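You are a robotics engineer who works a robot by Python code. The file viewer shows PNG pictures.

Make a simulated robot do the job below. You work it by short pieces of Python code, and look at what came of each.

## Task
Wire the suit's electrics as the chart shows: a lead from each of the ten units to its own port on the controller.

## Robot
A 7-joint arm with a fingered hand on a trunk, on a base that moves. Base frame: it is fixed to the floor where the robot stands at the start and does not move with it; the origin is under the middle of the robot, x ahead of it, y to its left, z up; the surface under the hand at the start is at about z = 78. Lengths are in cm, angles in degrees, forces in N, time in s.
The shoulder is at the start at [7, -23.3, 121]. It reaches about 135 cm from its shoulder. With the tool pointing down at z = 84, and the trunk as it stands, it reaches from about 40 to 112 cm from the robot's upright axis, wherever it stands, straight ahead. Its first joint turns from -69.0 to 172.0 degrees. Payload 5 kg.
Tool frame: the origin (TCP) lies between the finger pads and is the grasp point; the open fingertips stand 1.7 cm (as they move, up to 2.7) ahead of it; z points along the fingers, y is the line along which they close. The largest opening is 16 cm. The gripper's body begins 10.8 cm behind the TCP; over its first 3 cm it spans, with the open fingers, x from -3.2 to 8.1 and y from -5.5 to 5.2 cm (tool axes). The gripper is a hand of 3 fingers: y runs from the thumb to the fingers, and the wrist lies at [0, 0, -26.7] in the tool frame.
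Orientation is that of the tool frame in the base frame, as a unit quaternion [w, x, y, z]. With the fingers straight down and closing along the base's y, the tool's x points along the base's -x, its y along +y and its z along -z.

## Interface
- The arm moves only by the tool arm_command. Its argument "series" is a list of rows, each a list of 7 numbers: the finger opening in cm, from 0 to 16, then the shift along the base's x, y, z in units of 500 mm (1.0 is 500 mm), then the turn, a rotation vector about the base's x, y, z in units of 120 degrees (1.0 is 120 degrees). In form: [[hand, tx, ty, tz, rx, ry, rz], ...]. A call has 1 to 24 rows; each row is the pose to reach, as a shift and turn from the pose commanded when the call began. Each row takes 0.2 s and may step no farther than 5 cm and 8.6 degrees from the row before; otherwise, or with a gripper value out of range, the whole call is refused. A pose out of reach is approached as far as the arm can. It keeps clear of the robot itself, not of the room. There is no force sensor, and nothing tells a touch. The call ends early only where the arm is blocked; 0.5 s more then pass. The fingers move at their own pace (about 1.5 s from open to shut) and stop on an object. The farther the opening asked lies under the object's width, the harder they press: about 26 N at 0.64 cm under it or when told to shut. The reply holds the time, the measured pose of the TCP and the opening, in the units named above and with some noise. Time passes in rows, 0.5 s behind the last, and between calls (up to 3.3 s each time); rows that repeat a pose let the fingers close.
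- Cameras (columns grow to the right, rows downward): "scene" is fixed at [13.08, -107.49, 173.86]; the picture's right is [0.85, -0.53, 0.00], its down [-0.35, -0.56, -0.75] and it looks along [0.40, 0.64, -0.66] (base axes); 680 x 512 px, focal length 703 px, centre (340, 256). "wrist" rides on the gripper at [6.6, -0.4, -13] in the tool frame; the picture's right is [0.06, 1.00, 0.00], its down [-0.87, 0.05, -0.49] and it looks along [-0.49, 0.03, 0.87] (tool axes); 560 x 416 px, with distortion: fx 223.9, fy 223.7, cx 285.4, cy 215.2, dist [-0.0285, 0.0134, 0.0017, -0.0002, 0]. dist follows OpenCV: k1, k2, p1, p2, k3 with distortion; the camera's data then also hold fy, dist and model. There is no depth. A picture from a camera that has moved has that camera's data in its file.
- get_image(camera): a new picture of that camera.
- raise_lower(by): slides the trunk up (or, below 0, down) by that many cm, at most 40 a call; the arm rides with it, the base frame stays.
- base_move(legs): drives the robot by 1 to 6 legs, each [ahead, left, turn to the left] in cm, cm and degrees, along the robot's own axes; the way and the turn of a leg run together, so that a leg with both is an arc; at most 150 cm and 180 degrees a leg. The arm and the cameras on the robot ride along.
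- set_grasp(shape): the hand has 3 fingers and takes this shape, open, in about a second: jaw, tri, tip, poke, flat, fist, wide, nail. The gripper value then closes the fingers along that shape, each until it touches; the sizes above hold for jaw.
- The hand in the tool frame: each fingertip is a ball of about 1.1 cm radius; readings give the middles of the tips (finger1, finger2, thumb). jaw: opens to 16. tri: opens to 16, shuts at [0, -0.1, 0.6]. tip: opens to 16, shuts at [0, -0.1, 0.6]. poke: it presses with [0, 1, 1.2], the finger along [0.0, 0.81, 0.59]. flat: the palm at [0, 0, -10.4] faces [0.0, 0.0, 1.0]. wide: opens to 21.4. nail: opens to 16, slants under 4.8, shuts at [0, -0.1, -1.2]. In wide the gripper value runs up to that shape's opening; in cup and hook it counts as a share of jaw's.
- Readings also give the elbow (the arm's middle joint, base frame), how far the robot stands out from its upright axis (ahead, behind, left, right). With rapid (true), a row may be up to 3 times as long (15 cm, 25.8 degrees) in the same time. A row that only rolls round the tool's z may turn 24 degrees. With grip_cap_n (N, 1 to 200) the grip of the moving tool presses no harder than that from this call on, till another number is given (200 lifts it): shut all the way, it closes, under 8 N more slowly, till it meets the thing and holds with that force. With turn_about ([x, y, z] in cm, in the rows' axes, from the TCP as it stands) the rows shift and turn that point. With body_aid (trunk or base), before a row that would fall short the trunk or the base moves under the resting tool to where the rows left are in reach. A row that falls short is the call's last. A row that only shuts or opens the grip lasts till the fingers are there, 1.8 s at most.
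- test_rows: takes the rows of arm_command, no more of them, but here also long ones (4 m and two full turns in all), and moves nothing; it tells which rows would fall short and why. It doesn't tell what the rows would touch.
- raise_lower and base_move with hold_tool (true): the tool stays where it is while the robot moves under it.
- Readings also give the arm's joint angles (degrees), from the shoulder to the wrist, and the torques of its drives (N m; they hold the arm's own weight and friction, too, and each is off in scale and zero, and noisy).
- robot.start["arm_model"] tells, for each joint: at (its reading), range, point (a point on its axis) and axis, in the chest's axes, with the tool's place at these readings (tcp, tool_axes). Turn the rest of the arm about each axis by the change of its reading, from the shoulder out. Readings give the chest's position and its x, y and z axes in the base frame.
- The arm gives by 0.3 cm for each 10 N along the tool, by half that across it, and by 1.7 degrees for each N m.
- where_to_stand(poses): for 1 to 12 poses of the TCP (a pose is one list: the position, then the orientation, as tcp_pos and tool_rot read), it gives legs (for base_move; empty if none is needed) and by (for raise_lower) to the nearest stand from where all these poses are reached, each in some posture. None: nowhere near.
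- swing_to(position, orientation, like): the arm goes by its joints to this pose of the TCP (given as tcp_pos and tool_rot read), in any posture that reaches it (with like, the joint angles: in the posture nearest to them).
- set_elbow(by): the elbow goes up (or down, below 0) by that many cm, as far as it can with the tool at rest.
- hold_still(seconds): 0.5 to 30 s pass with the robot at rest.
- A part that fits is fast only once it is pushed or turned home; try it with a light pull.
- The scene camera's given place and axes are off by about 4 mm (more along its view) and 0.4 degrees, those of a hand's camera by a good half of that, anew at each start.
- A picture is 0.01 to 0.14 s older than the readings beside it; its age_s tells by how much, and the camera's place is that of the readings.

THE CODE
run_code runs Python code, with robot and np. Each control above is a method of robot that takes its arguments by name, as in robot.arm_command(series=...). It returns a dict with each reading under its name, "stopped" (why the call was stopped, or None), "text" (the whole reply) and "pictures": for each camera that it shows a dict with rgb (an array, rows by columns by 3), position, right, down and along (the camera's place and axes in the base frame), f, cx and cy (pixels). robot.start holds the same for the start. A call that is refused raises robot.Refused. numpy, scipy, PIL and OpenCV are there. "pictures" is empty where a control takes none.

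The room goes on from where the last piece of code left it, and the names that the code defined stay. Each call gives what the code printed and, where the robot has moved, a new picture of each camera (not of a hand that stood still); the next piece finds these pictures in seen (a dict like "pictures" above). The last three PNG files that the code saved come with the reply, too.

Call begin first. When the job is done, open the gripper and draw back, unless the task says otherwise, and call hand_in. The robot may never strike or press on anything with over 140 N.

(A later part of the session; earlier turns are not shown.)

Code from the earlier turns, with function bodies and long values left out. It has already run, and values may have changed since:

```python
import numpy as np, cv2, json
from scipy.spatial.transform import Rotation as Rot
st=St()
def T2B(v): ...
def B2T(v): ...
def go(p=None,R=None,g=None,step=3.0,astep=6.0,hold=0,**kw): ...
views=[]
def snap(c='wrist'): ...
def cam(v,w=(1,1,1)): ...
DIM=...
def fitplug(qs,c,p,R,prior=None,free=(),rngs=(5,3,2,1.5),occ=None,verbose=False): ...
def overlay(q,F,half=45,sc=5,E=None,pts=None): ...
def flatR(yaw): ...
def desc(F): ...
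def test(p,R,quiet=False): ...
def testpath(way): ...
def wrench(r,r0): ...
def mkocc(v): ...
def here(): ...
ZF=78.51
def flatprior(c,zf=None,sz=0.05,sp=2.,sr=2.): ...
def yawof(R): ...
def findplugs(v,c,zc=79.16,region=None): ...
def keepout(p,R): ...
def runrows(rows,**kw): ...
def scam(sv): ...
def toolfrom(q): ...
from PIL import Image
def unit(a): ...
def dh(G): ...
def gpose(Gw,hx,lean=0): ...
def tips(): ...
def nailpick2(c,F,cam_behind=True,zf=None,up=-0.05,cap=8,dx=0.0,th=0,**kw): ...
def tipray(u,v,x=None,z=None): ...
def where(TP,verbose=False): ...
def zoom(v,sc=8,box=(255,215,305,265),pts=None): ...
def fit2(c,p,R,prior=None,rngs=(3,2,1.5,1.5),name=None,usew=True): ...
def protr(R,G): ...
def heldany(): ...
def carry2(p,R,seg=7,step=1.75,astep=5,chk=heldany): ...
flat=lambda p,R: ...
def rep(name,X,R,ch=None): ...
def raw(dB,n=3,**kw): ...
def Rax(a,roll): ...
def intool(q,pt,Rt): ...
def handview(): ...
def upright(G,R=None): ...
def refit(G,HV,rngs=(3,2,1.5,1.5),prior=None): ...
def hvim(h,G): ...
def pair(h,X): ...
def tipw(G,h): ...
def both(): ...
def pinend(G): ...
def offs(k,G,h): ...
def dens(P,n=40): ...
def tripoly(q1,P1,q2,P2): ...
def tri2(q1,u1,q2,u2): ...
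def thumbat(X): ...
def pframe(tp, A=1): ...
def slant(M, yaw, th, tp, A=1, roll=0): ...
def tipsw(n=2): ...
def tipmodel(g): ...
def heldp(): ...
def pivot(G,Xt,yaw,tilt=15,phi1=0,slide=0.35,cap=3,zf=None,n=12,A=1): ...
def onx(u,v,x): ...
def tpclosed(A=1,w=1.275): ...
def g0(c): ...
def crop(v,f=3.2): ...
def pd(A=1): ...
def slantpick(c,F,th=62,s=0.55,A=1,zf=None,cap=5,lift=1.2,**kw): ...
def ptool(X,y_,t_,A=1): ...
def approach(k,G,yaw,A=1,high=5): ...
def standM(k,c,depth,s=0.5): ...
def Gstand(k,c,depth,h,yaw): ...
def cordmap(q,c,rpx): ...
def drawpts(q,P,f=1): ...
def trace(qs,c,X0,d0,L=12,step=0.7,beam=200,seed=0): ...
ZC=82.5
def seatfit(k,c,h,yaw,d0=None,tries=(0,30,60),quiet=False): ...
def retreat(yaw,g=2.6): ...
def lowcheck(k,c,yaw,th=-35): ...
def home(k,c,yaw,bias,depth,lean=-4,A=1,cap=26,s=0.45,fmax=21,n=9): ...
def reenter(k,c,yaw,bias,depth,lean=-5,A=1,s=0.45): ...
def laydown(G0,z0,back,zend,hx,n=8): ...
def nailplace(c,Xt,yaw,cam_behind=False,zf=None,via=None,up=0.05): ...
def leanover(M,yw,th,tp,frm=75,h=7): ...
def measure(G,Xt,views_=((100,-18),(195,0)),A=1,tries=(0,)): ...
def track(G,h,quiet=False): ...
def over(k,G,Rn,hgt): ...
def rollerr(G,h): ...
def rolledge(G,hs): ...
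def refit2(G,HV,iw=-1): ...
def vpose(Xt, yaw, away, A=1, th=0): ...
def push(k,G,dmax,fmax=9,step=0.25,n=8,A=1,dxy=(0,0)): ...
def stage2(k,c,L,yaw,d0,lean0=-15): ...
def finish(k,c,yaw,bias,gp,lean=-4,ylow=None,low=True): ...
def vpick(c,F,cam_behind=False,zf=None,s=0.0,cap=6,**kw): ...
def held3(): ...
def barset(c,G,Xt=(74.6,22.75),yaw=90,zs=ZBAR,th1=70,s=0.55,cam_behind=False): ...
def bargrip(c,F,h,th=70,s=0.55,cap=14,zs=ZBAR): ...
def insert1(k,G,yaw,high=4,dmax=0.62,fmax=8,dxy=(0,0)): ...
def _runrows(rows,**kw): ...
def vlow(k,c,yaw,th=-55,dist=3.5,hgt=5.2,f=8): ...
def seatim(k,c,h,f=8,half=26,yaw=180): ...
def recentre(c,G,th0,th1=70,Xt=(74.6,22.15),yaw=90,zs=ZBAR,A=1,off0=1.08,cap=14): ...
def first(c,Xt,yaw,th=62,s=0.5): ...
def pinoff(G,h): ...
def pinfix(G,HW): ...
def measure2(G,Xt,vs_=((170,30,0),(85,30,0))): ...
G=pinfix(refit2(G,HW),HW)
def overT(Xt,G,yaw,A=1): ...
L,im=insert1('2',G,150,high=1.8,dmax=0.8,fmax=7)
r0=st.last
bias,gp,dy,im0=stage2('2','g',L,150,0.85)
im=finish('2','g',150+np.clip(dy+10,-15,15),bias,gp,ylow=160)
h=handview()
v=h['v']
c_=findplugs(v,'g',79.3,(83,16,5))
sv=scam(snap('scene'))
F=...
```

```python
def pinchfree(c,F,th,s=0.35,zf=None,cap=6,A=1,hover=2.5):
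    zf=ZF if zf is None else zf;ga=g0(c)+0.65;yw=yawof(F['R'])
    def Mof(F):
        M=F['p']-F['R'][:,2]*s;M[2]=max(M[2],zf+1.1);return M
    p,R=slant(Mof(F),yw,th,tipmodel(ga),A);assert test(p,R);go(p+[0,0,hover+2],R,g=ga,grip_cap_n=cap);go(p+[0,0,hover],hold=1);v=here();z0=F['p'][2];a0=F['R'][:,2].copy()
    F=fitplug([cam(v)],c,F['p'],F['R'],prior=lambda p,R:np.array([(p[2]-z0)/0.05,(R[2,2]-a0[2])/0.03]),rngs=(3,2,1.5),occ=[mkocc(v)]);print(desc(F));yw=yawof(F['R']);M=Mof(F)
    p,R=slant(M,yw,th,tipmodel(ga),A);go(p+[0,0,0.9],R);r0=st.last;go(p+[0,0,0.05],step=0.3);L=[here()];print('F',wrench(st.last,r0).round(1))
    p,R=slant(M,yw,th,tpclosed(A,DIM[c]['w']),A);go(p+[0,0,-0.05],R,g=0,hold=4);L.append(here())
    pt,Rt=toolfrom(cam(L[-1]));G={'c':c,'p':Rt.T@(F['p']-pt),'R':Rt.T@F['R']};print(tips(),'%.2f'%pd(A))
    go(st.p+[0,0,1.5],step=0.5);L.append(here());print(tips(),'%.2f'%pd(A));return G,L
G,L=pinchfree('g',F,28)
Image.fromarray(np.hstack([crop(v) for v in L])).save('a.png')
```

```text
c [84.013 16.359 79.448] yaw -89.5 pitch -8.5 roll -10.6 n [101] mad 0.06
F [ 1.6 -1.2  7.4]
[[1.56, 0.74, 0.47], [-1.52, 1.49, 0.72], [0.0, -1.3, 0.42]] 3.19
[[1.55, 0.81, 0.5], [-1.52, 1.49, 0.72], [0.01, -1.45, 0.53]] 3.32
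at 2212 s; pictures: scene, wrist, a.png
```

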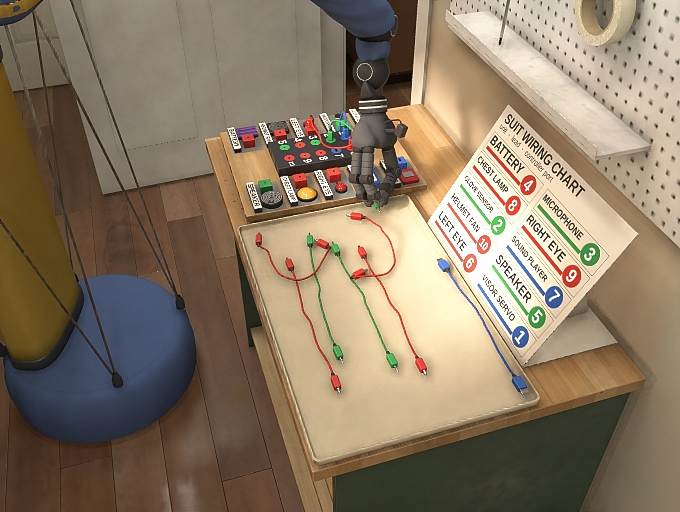

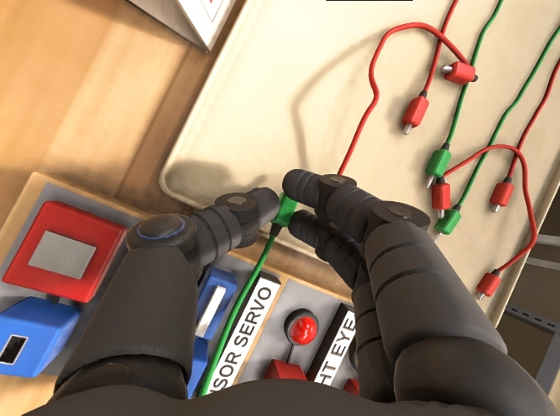

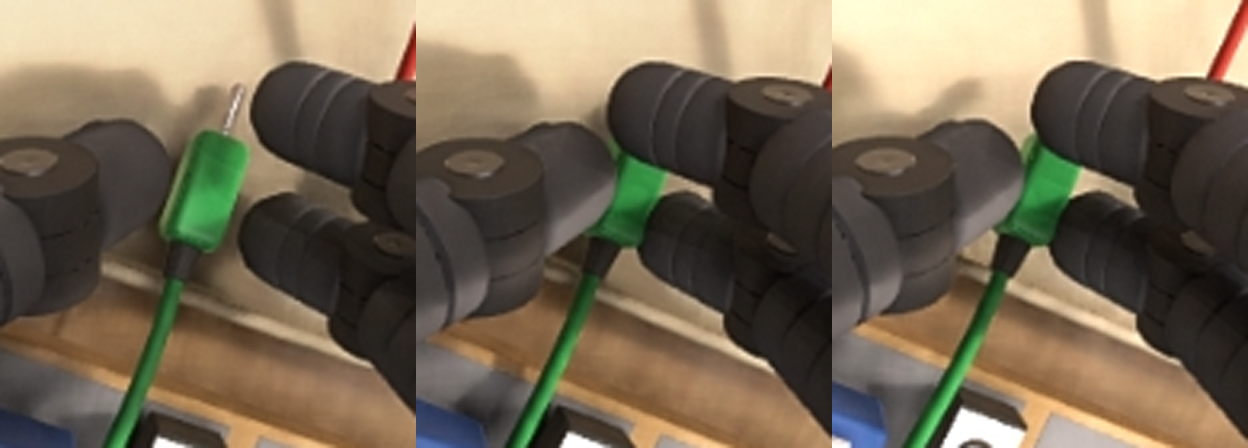

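```python
C1=np.array([65.72,32.7])+0.88*np.array([0.7071,0.7071])
def flatpose(G,Pw,yaw,Rn):
    # hand pose in which the held plug lies flat at Pw with its pin toward yaw
    c_=[flatR(yaw)@Rot.from_euler('z',r_,degrees=True).as_matrix()@G['R'].T for r_ in ((0,180) if G['c']=='b' else (0,90,180,270))]
    R=min(c_,key=lambda R_:Rot.from_matrix(R_@Rn.T).magnitude());return Pw-R@G['p'],R
def stationset(c,G,Xt,yaw,zs,th0,th1=70,s=0.55):
    D=DIM[c];Pw=T2B([Xt[0],Xt[1],zs+D['h']/2]);Rn=slant(Pw,yaw,th0,tpclosed())[1]
    G0_=dict(G);p=Pw-Rn@G['p'];carry2(p+[0,0,4],Rn,chk=heldp);go(p+[0,0,1.5],step=1.2,hold=1);h=handview();G=track(G,h)
    b=h['pt']-st.p;a=B2T(Rn@G['R'][:,2]);th=th0-np.degrees(np.arcsin(a[2]));R=slant(Pw,yaw,th,tpclosed())[1];p=Pw-R@G['p']-b;print('th %.0f'%th)
    go(p+[0,0,0.6],R,step=0.9);r0=st.last;go(p+[0,0,-0.06],step=0.3,hold=1,grip_cap_n=3);L=[here()];print('F',wrench(st.last,r0).round(1))
    gb=g0(c)+0.3;tp_=tipmodel(gb);a=T2B([np.cos(np.radians(yaw)),np.sin(np.radians(yaw)),0]);M=Pw+[0,0,0.08]-a*s
    go(g=gb,hold=1);p,R=slant(M,yaw,th,tp_);go(p-b,R,step=0.3);L.append(here())
    runrows([(slant(M,yaw,t,tp_)[0]-b,slant(M,yaw,t,tp_)[1],gb) for t in np.linspace(th,th1,int((th1-th)/5)+2)[1:]]);h=handview();L.append(h['v'])
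    q=dict(h['q']);q.pop('f32',None);F=fitplug([q],c,Pw,flatR(yaw),prior=flatprior(c,zs,sz=0.03,sp=2,sr=2),rngs=(6,4,3,2,1.5),occ=[mkocc(h['v'])]);print(desc(F))
    return F,h,L,overlay(q,F,35,6.4)
way=[ptool(X,y_,t_) for X,y_,t_ in (([84,18,84.5],268,20),([80,23,89],220,0),([72,28,90],130,0),([67,32,88.5],75,22),([66,33,87.5],48,37))]
assert testpath(way)
for p,R in way: carry2(p,R,chk=heldp)
F,h,L,im=stationset('g',G,C1,45,ZC,37)
Image.fromarray(np.hstack([crop(L[0]),crop(L[1]),im])).save('a.png')
```

```text
would fall short: row 4, 5 (row 4: joint 3, 7 at its end (1 is at the shoulder); short by 1.0 cm and 52.0 degrees; another posture of the arm reaches the last pose; with body_aid the robot looks for a place from which the rows are in reach)
fingertips at the last pose, as now bent (base frame): [[73.8, 15.4, 89.0], [73.3, 12.7, 87.5], [71.6, 15.4, 87.5]]
Traceback (most recent call last):
  File "code250", line 17, in <module>
    assert testpath(way)
           ~~~~~~~~^^^^^
AssertionError
at 2212 s; pictures: scene, wrist
```

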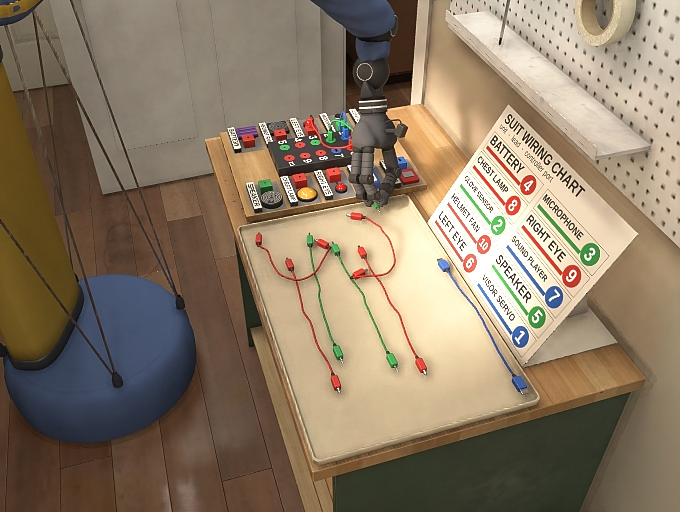

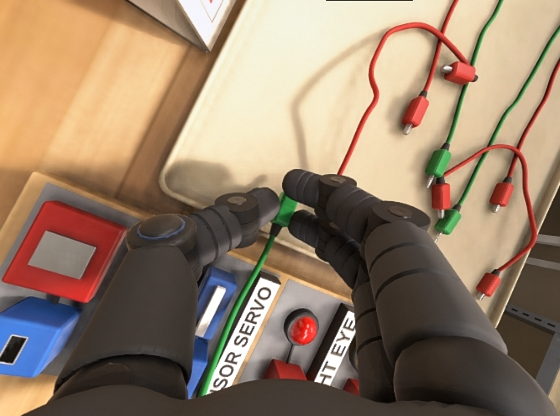

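```python
for p,R in way[:3]: carry2(p,R,chk=heldp)
assert testpath(way[3:]+[ptool([66,33,83.2],45,37),ptool([66,33,83.2],45,70)])
for p,R in way[3:]: carry2(p,R,chk=heldp)
F,h,L,im=stationset('g',G,C1,45,ZC,37)
Image.fromarray(np.hstack([crop(L[0]),crop(L[1]),im])).save('a.png')
```

```text
track c [-0.63  0.16  1.  ] ax [0.73 0.34 0.59] phi 51 x [ 0.58 -0.77 -0.28] tip [1.2  1.   2.48] n [19] mad 0.04
th 36
F [-2.5 -3.7  7.9]
c [66.455 33.914 83.149] yaw 80.3 pitch 0.9 roll -0.0 n [72] mad 0.11
at 2235 s; pictures: scene, wrist, a.png
```

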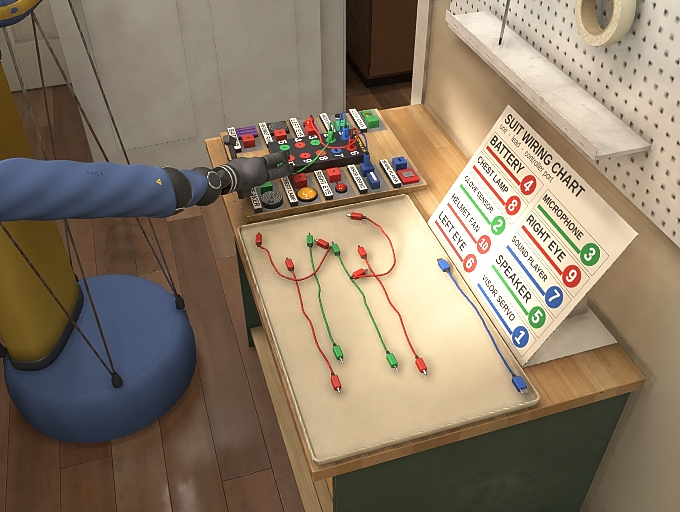

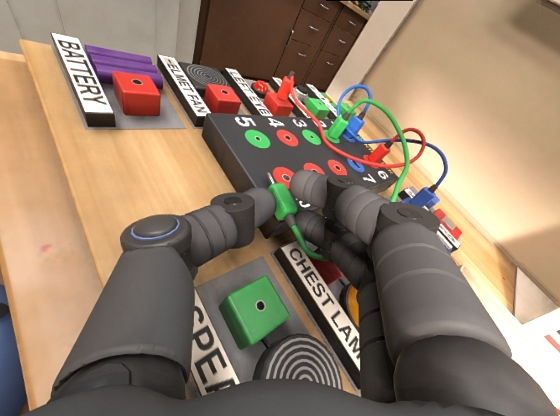

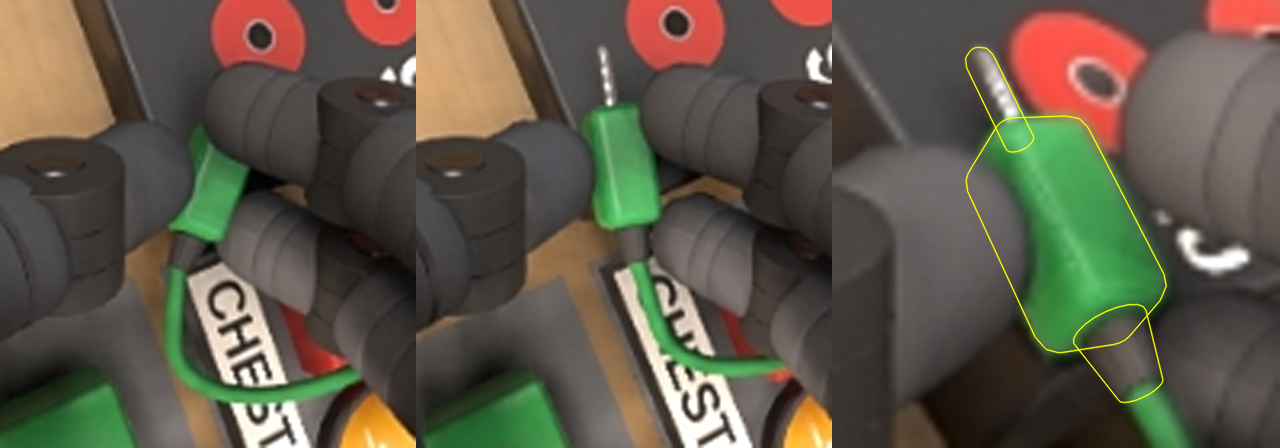

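```python
b=h['pt']-st.p;gb=g0('g')+0.45;tp_=tipmodel(gb)
M=F['p']-F['R'][:,2]*0.55;M[2]=ZC+1.15
p,R=slant(M,72,68,tp_);go(st.p+[0,0,0.4],g=gb,step=0.3);go(p-b,R,step=0.3,astep=4,hold=1);h=handview();q=dict(h['q']);q.pop('f32',None)
F=fitplug([q],'g',F['p'],F['R'],prior=flatprior('g',ZC,sz=0.03,sp=2,sr=2),rngs=(6,4,3,2,1.5),occ=[mkocc(h['v'])]);print(desc(F));Image.fromarray(overlay(q,F,45,6)).save('a.png')
```

```text
c [66.269 34.28  83.144] yaw 102.3 pitch -0.6 roll 0.1 n [74] mad 0.03
at 2239 s; pictures: scene, wrist, a.png
```

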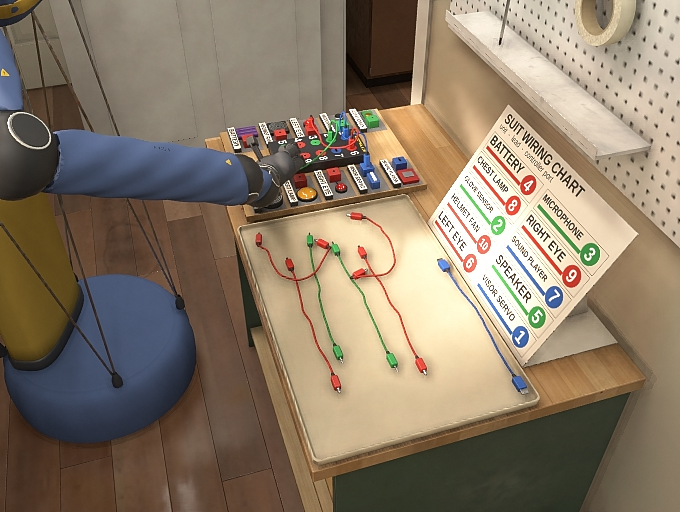

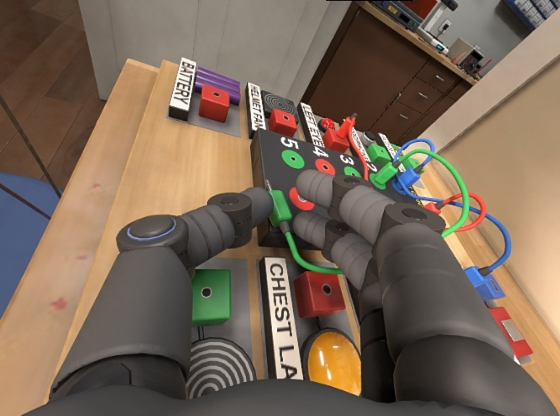

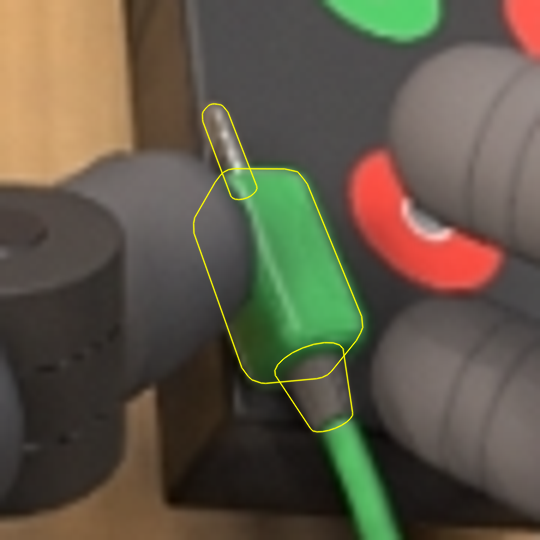

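```python
import inspect
h=handview();q=dict(h['q']);q.pop('f32',None)
F=fitplug([q],'g',F['p'],F['R'],prior=flatprior('g',ZC,sz=0.03,sp=3,sr=3),rngs=(4,3,2,1.5),occ=[mkocc(h['v'])]);print(desc(F),tips())
print(B2T(h['pt']+np.array(tips())@h['Rt'].T).round(2))
from PIL import Image
Image.fromarray(np.hstack([overlay(q,F,50,6),cv2.resize(h['v']['rgb'],(808,600))])).save('a.png')
Image.fromarray(cv2.resize(views[-1]['rgb'],None,fx=1.6,fy=1.6,interpolation=cv2.INTER_CUBIC)).save('b.png')
```

```text
c [66.278 34.25  83.147] yaw 103.9 pitch 1.6 roll 0.4 n [65] mad 0.05 [[1.43, 1.71, 0.62], [-1.44, 1.78, 0.59], [0.02, -1.76, 0.36]]
[[67.37 34.08 86.22]
 [68.17 32.72 83.82]
 [64.48 33.79 83.84]]
at 2239 s; pictures: scene, wrist, a.png, b.png
```

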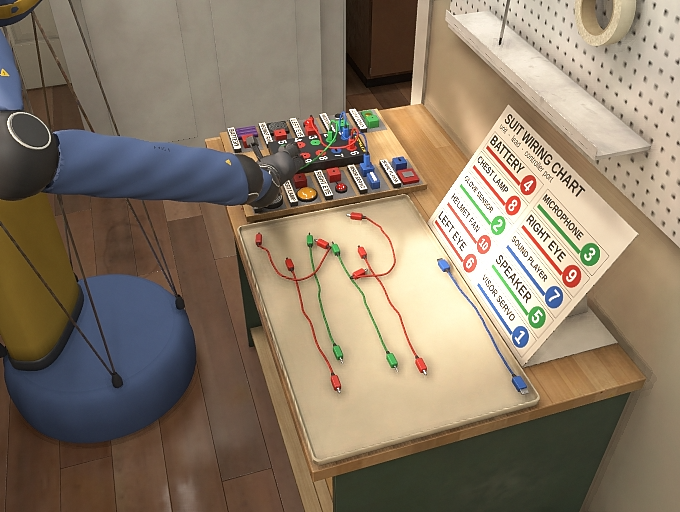

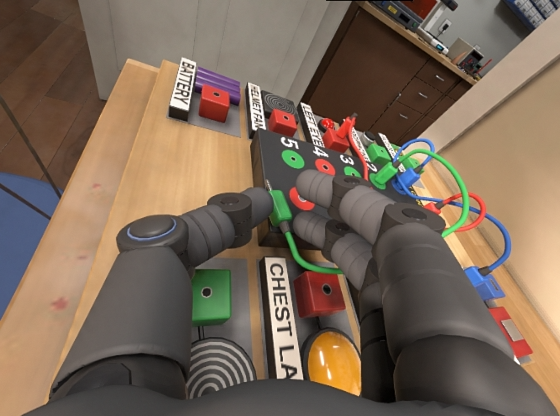

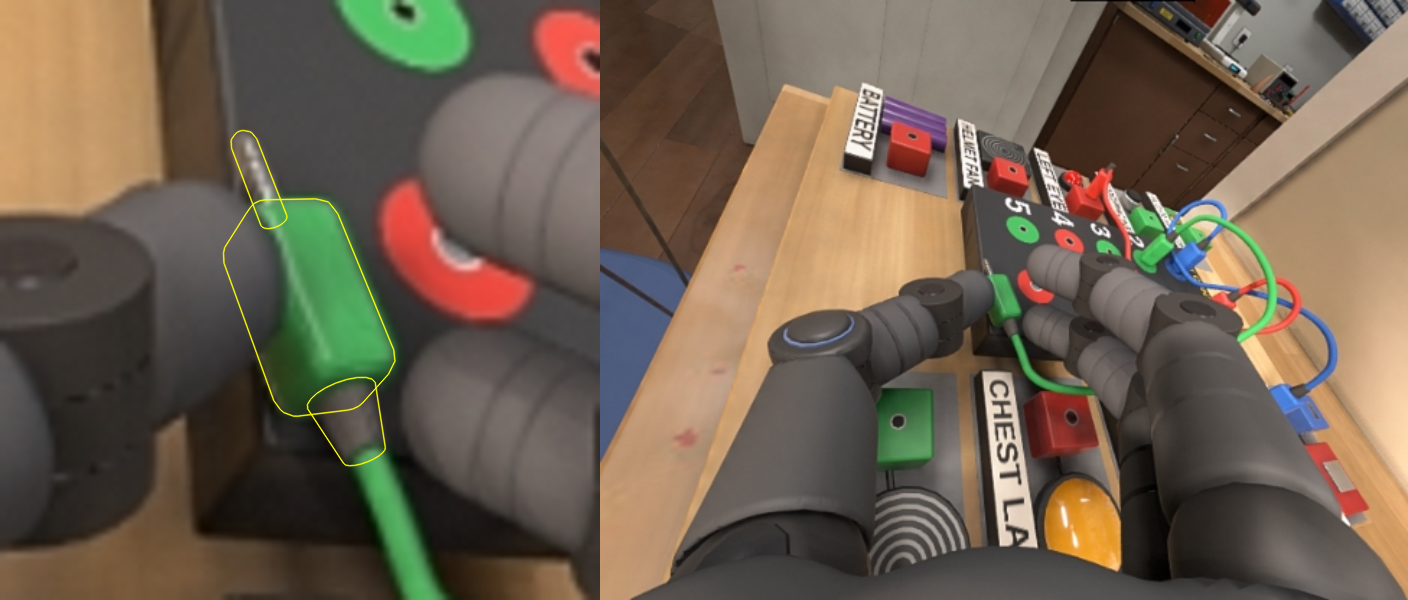

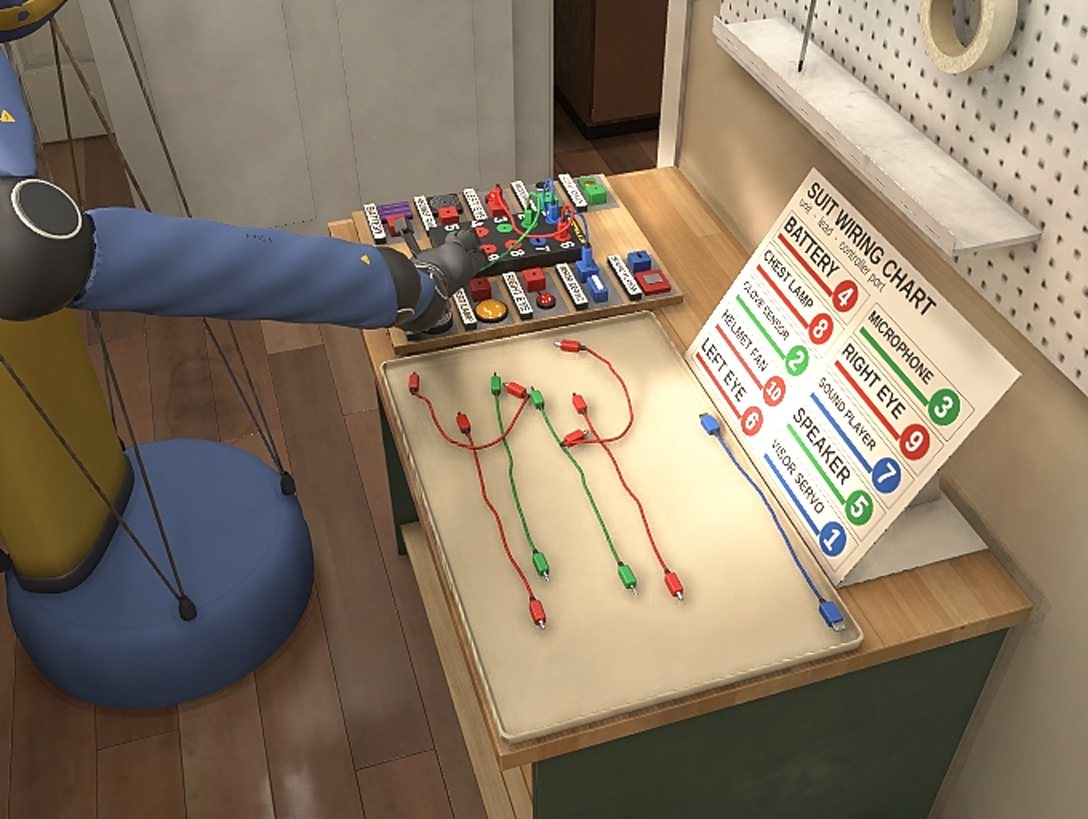

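```python
c='g';b=h['pt']-st.p;print(B2T(b),st.g)
tp_=np.array(tips());yw=100
M=F['p']-flatR(yw)[:,2]*0.55;M[2]=ZC+1.12
p,R=slant(M,yw,66,tp_);print(testpath([(p-b,R)]))
M0=h['pt']+h['Rt']@pframe(tp_)[0]
rows=[]
for k in np.linspace(0,1,9)[1:]:
    p,R=slant(M0+(M-M0)*k,72+(yw-72)*k,68-2*k,tp_);rows.append((p-b,R,st.g))
runrows(rows+[rows[-1]])
h=handview();q=dict(h['q']);q.pop('f32',None)
F=fitplug([q],'g',F['p'],F['R'],prior=flatprior('g',ZC,sz=0.03,sp=3,sr=3),rngs=(6,4,3,2,1.5),occ=[mkocc(h['v'])]);print(desc(F),tips())
print(B2T(h['pt']+np.array(tips())@h['Rt'].T).round(2))
Image.fromarray(overlay(q,F,50,6)).save('a.png')
```

```text
[-0.022 -0.067  0.159] 1.3745852995252819
True
c [66.069 34.424 83.138] yaw 102.6 pitch -1.9 roll -2.4 n [85] mad 0.08 [[1.43, 1.71, 0.62], [-1.44, 1.78, 0.59], [0.02, -1.76, 0.36]]
[[66.88 35.17 85.89]
 [68.23 34.24 83.54]
 [64.45 33.58 83.51]]
at 2242 s; pictures: scene, wrist, a.png
```

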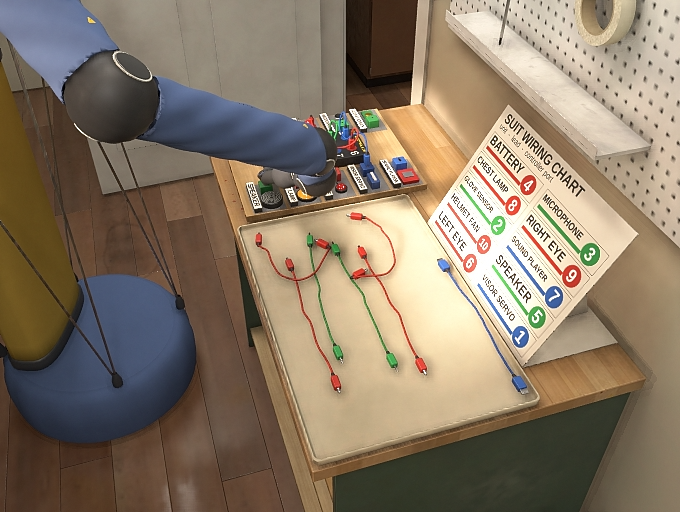

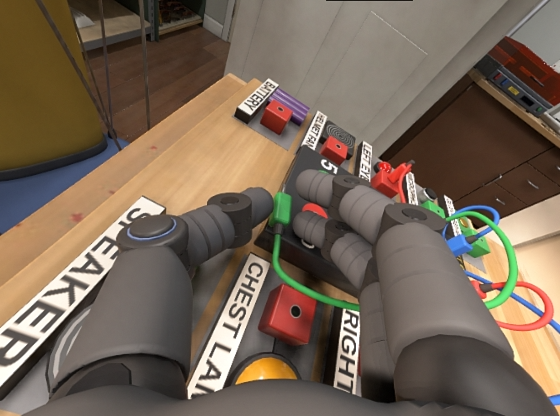

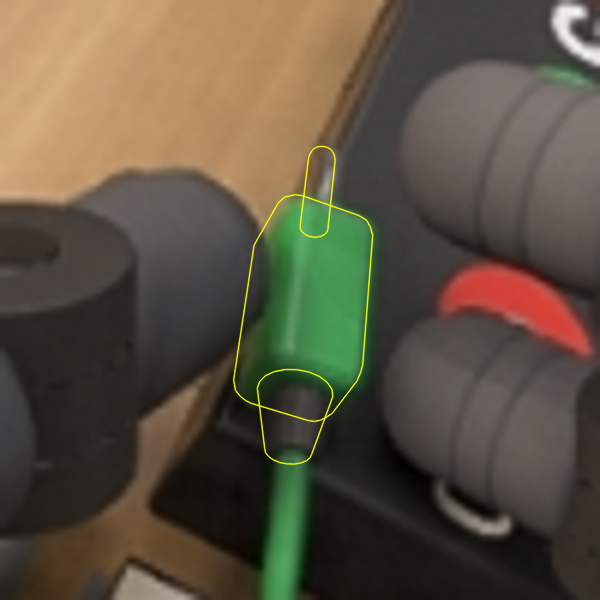

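```python
b=h['pt']-st.p;yw=101
M=F['p']-flatR(yw)[:,2]*0.5+T2B([0.15,0,0]);M[2]=ZC+1.0
p,R=slant(M,yw,64,tpclosed(1,DIM[c]['w']));go(p-b,R,g=0,hold=5,grip_cap_n=7)
h=handview();q=dict(h['q']);q.pop('f32',None)
F=fitplug([q],'g',F['p'],F['R'],prior=flatprior('g',ZC,sz=0.06,sp=4,sr=6),rngs=(4,3,2,1.5),occ=[mkocc(h['v'])]);print(desc(F),tips(),pd())
print(B2T(h['pt']+np.array(tips())@h['Rt'].T).round(2))
G=dict(F);G['p']=h['Rt'].T@(F['p']-h['pt']);G['R']=h['Rt'].T@F['R'];print(dh(G));im=overlay(q,F,32,6)
go(st.p+[0,0,2.0],step=0.5);print(tips(),pd());v=here()
Image.fromarray(np.hstack([im,cv2.resize(crop(v),(384,384))])).save('a.png')
```

```text
c [66.166 34.404 83.139] yaw 110.7 pitch -2.2 roll -1.3 n [13] mad 0.13 [[1.48, 0.79, 0.47], [-1.51, 1.58, 0.79], [-0.02, -1.31, 0.59]] 3.2576371805343824
[[65.81 34.66 85.68]
 [68.04 34.24 83.56]
 [64.84 33.64 83.52]]
c [-0.78 -0.13  1.31] ax [ 0.46 -0.02  0.89] phi 27 x [ 0.37 -0.91 -0.21] tip [ 0.37 -0.18  3.53] n [13] mad 0.13
[[1.48, 0.79, 0.47], [-1.51, 1.58, 0.79], [-0.02, -1.31, 0.59]] 3.2576371805343824
at 2246 s; pictures: scene, wrist, a.png
```

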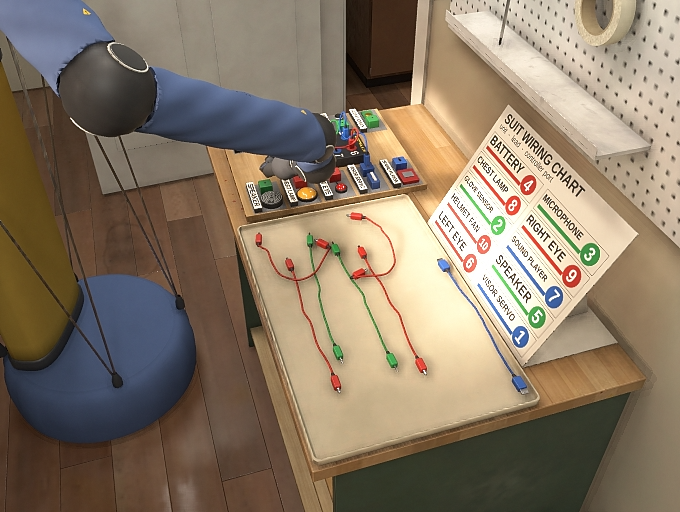

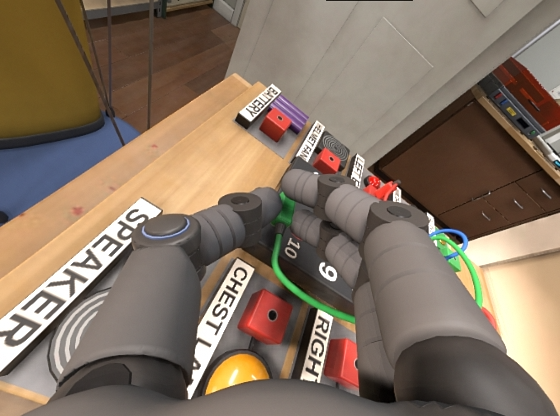

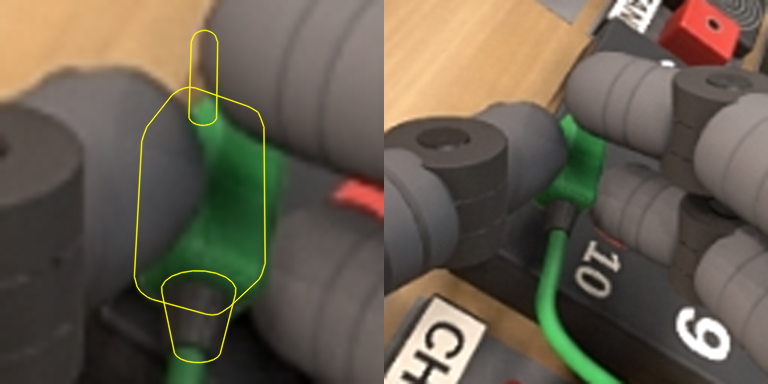

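```python
G={'c':'g','p':np.array([-0.75,0.1,1.35]),'R':G['R'].copy()}
# start estimate from the last good flat fit
Mt,C=pframe(np.array(tips()));a_=C@np.array([np.cos(np.radians(64)),0,np.sin(np.radians(64))]);up_=C@np.array([np.sin(np.radians(64)),0,-np.cos(np.radians(64))])
G={'c':'g','p':Mt+0.5*a_-0.38*up_,'R':np.c_[np.cross(up_,a_),up_,a_],'n':0,'mad':0};print(dh(G))
Xm=[62.8,33.5,86.0]
way=[ptool([64.5,33.5,87.5],90,30),vpose(Xm,85,30),vpose(Xm,130,30),vpose(Xm,170,30)]
print(testpath(way))
carry2(*way[0],chk=heldp)
HW=[]
carry2(*way[1],chk=heldp);HW.append(handview());print(tips())
Image.fromarray(hvim(HW[0],G)).save('a.png')
```

```text
c [-0.86  0.05  1.3 ] ax [0.41 0.15 0.9 ] phi 25 x [ 0.46 -0.89 -0.06] tip [0.18 0.43 3.55] n 0 mad 0.00
True
[[1.46, 0.7, 0.51], [-1.53, 1.45, 0.69], [0.0, -1.3, 0.51]]
at 2252 s; pictures: scene, wrist, a.png
```

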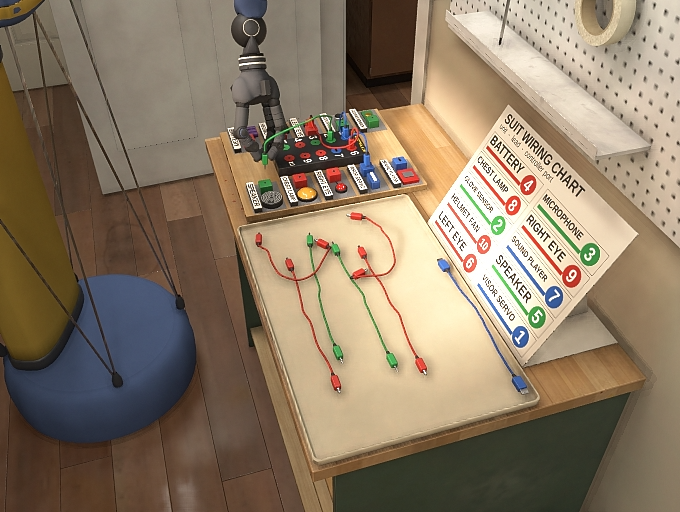

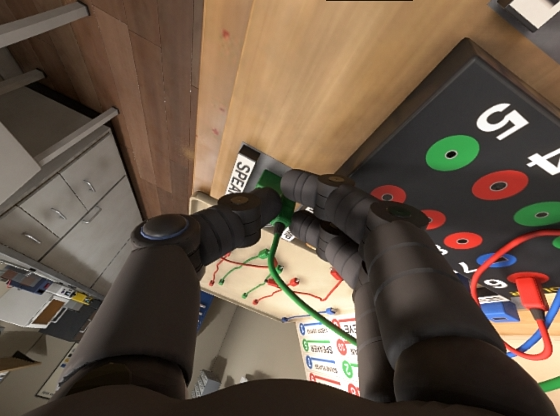

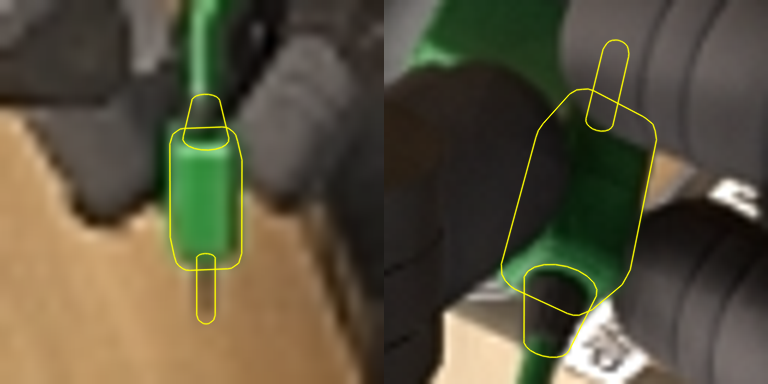

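```python
carry2(*way[2],chk=heldp);carry2(*way[3],chk=heldp);HW.append(handview());print(tips())
G1=refit2(G,HW);G1=pinfix(refit2(G1,HW),HW)
Image.fromarray(np.vstack([hvim(h_,G1) for h_ in HW])).save('a.png')
```

```text
[[1.52, 0.79, 0.52], [-1.47, 1.47, 0.76], [0.0, -1.3, 0.51]]
roll edge -13  shift -0.27 strength 0.382
c [-0.82  0.11  1.18] ax [0.42 0.17 0.89] phi 25 x [ 0.28 -0.96  0.05] tip [0.22 0.54 3.41] n [60, 39, 23] mad 0.14
roll edge -4  shift -0.25 strength 0.376
c [-0.8   0.14  1.18] ax [0.43 0.18 0.89] phi 26 x [ 0.22 -0.97  0.09] tip [0.27 0.58 3.4 ] n [61, 40, 23] mad 0.16
pin offsets [(np.float64(-0.03), 70), (np.float64(0.12), 94)]
pinfix c [-0.85  0.08  1.22] ax [0.42 0.17 0.89] phi 25 x [ 0.22 -0.97  0.08] tip [0.19 0.49 3.46] n [61, 40, 23] mad 0.16
at 2258 s; pictures: scene, wrist, a.png
```

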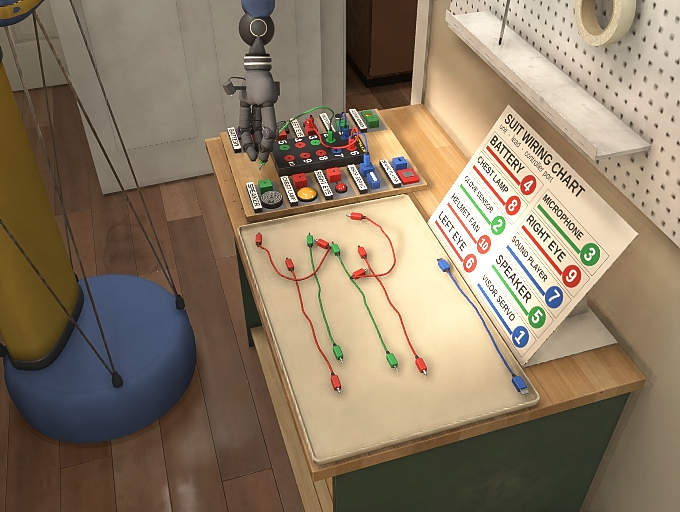

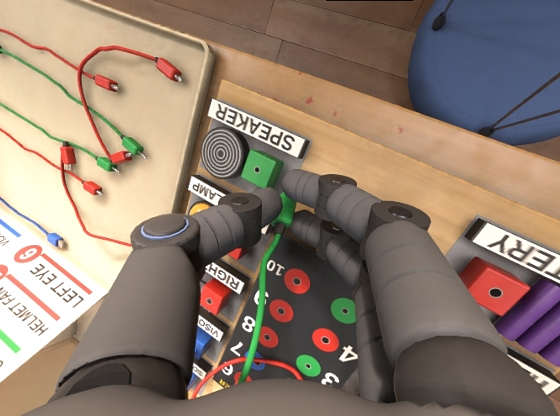

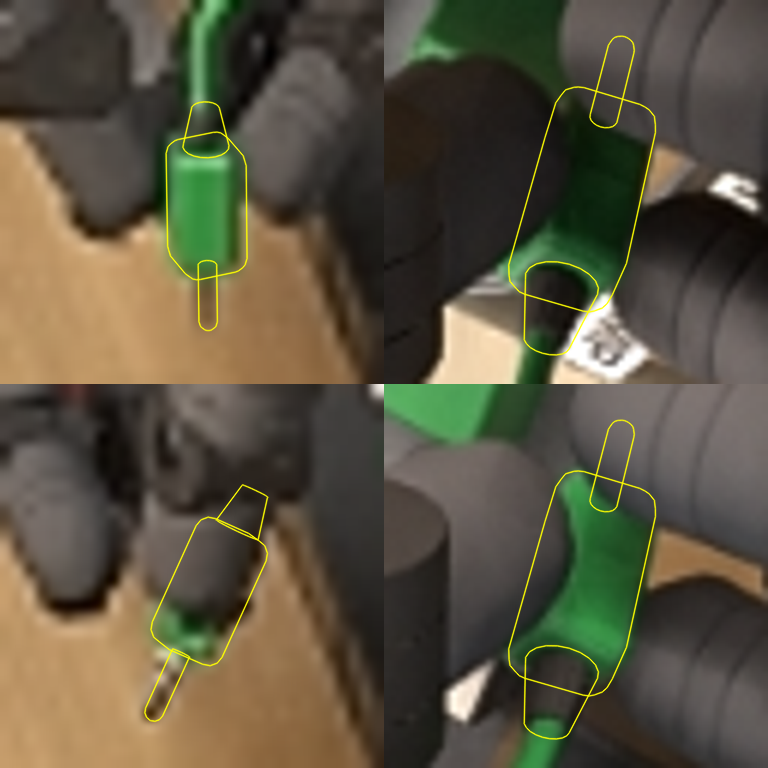

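```python
def refit3(G,HV,iw=-1):
    u=pframe(np.array(tips()))[1][:,1];a=G['R'][:,2];x=unit(u-a*(u@a));x=x*np.sign(x@G['R'][:,0]) if abs(x@G['R'][:,0])>0.5 else x;R0=np.c_[x,np.cross(a,x),a];y0=R0[:,1]
    pr=lambda p,R:np.array([R[:,0]@y0/0.02])
    h=HV[iw];G=fitplug([h_['s'] for h_ in HV]+[h['w']],G['c'],G['p'],R0,rngs=(2,1.5,1.5),occ=[None]*len(HV)+[mkocc(h['v'])],prior=pr);print(dh(G));return G
G2=pinfix(refit3(G1,HW),HW)
Image.fromarray(np.vstack([hvim(h_,G2) for h_ in HW])).save('a.png')
way=[overT([66,38,88.5],G2,170),overT([74,44,93],G2,170),overT([84,48,94],G2,170),overT([93.7,48.7,90],G2,170),overT([93.7,48.7,82],G2,170)]
print(testpath(way),[keepout(*w_) for w_ in way])
```

```text
c [-0.81  0.08  1.18] ax [0.41 0.14 0.9 ] phi 25 x [ 0.47 -0.88 -0.08] tip [0.22 0.43 3.43] n [62, 38, 22] mad 0.09
pin offsets [(np.float64(0.04), 71), (np.float64(0.01), 88)]
pinfix c [-0.84  0.11  1.19] ax [0.41 0.15 0.9 ] phi 24 x [ 0.47 -0.88 -0.07] tip [0.18 0.48 3.44] n [62, 38, 22] mad 0.09
True [None, None, None, None, None]
at 2258 s; pictures: scene, wrist, a.png
```

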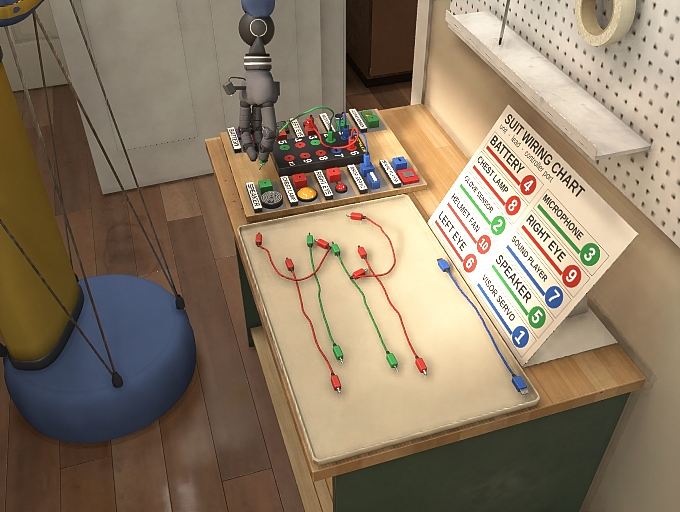

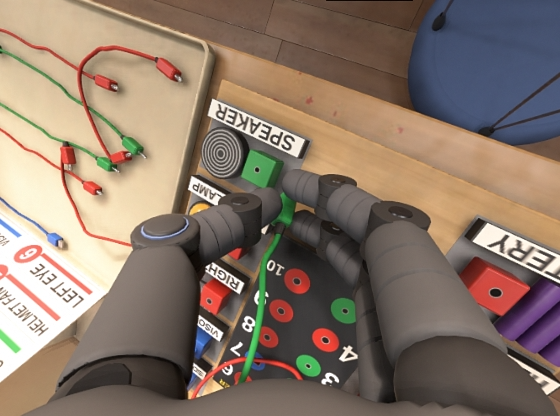

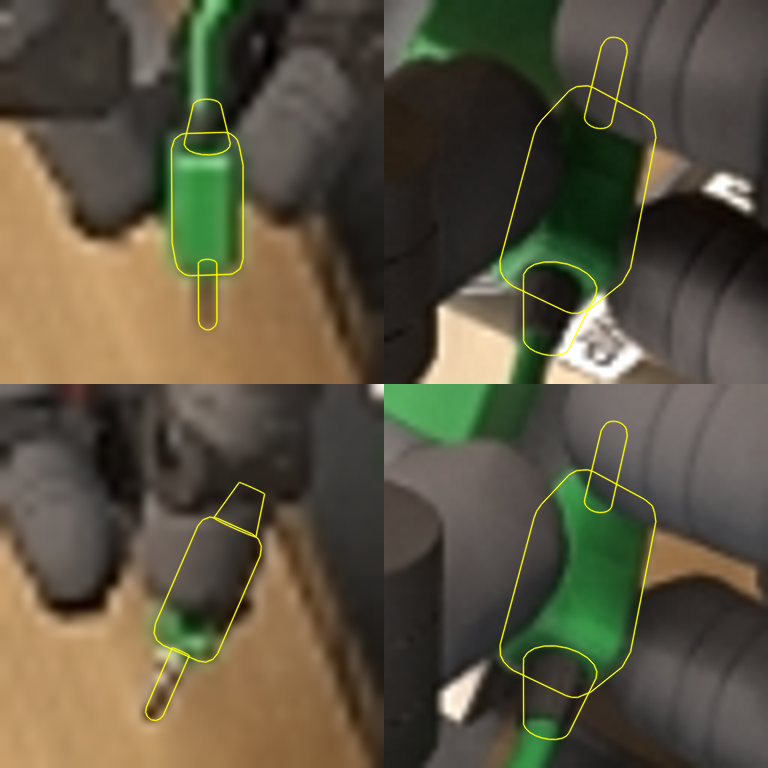

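```python
G=G2
def sc(box=(200,60,440,230),f=3.5):
    s_=snap('scene');return cv2.resize(s_['rgb'][box[1]:box[3],box[0]:box[2]],None,fx=f,fy=f,interpolation=cv2.INTER_CUBIC)
carry2(*way[0],chk=heldp);carry2(*way[1],chk=heldp);i1=sc();v1=here();carry2(*way[2],chk=heldp);i2=sc();print(tips())
Image.fromarray(np.hstack([i1,i2])).save('a.png');Image.fromarray(v1['rgb']).save('b.png')
```

```text
[[1.45, 0.92, 0.67], [-1.49, 1.55, 0.82], [0.03, -1.22, 0.55]]
at 2265 s; pictures: scene, wrist, a.png, b.png
```

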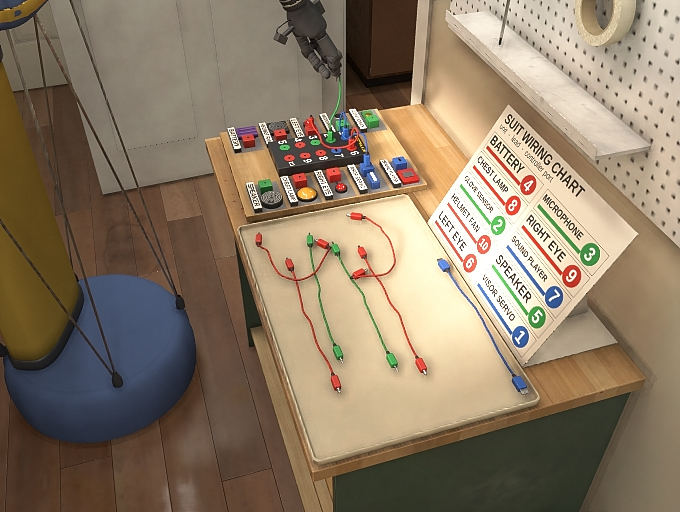

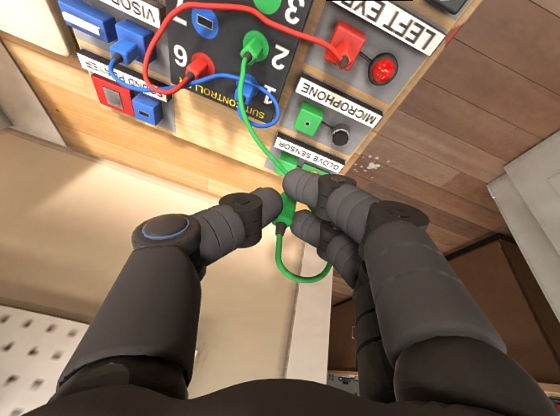

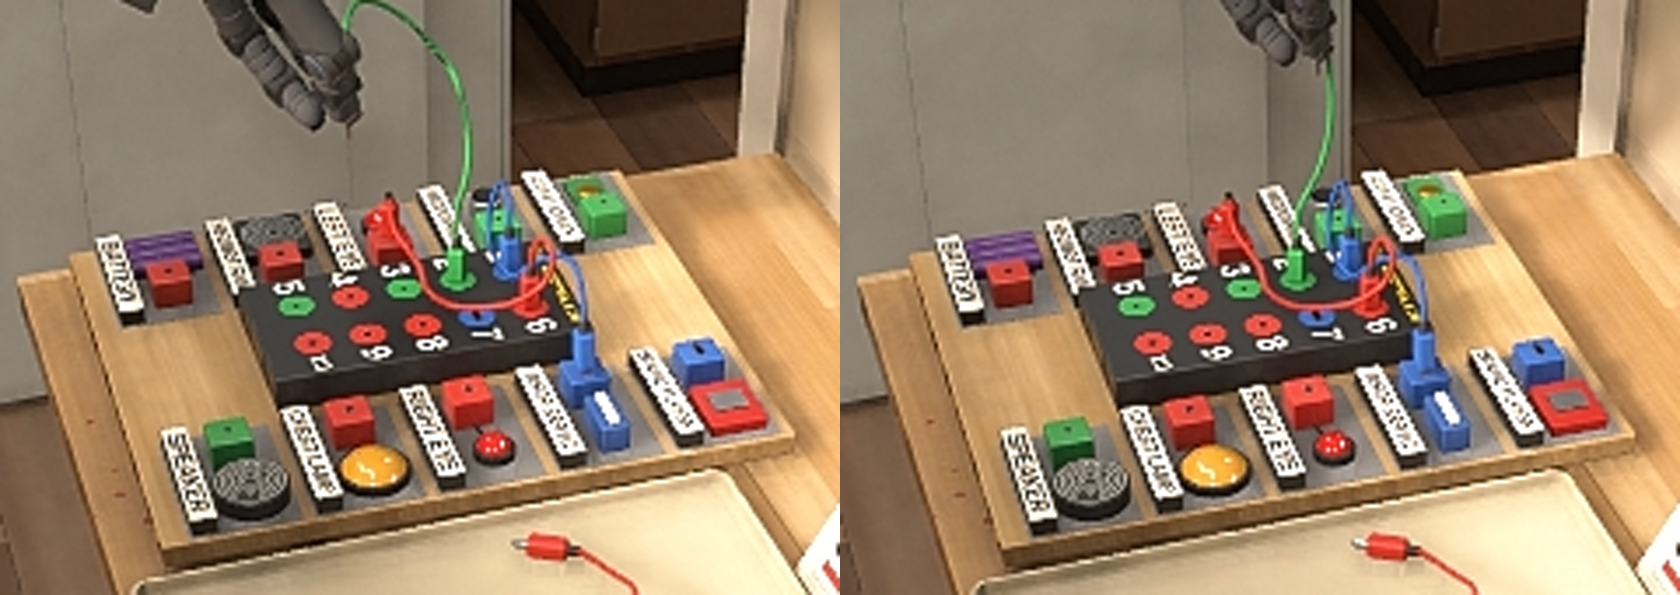

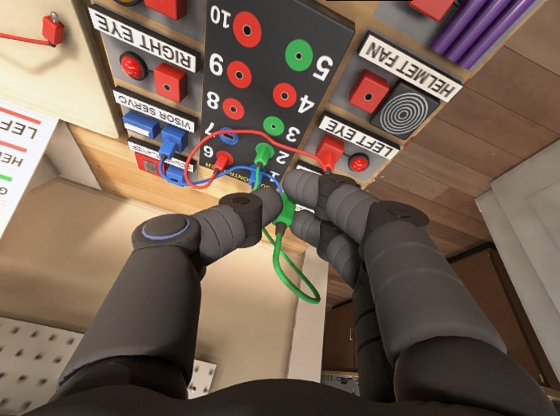

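```python
carry2(*overT([90,48.7,90],G,170),chk=heldp);i1=sc();carry2(*overT([93.7,48.7,85],G,170),chk=heldp);i2=sc();print(tips())
h=handview()
Image.fromarray(np.hstack([i1,i2])).save('a.png');Image.fromarray(hvim(h,G)).save('b.png')
```

```text
[[1.55, 0.93, 0.51], [-1.44, 1.52, 0.73], [-0.04, -1.36, 0.52]]
at 2269 s; pictures: scene, wrist, a.png, b.png
```

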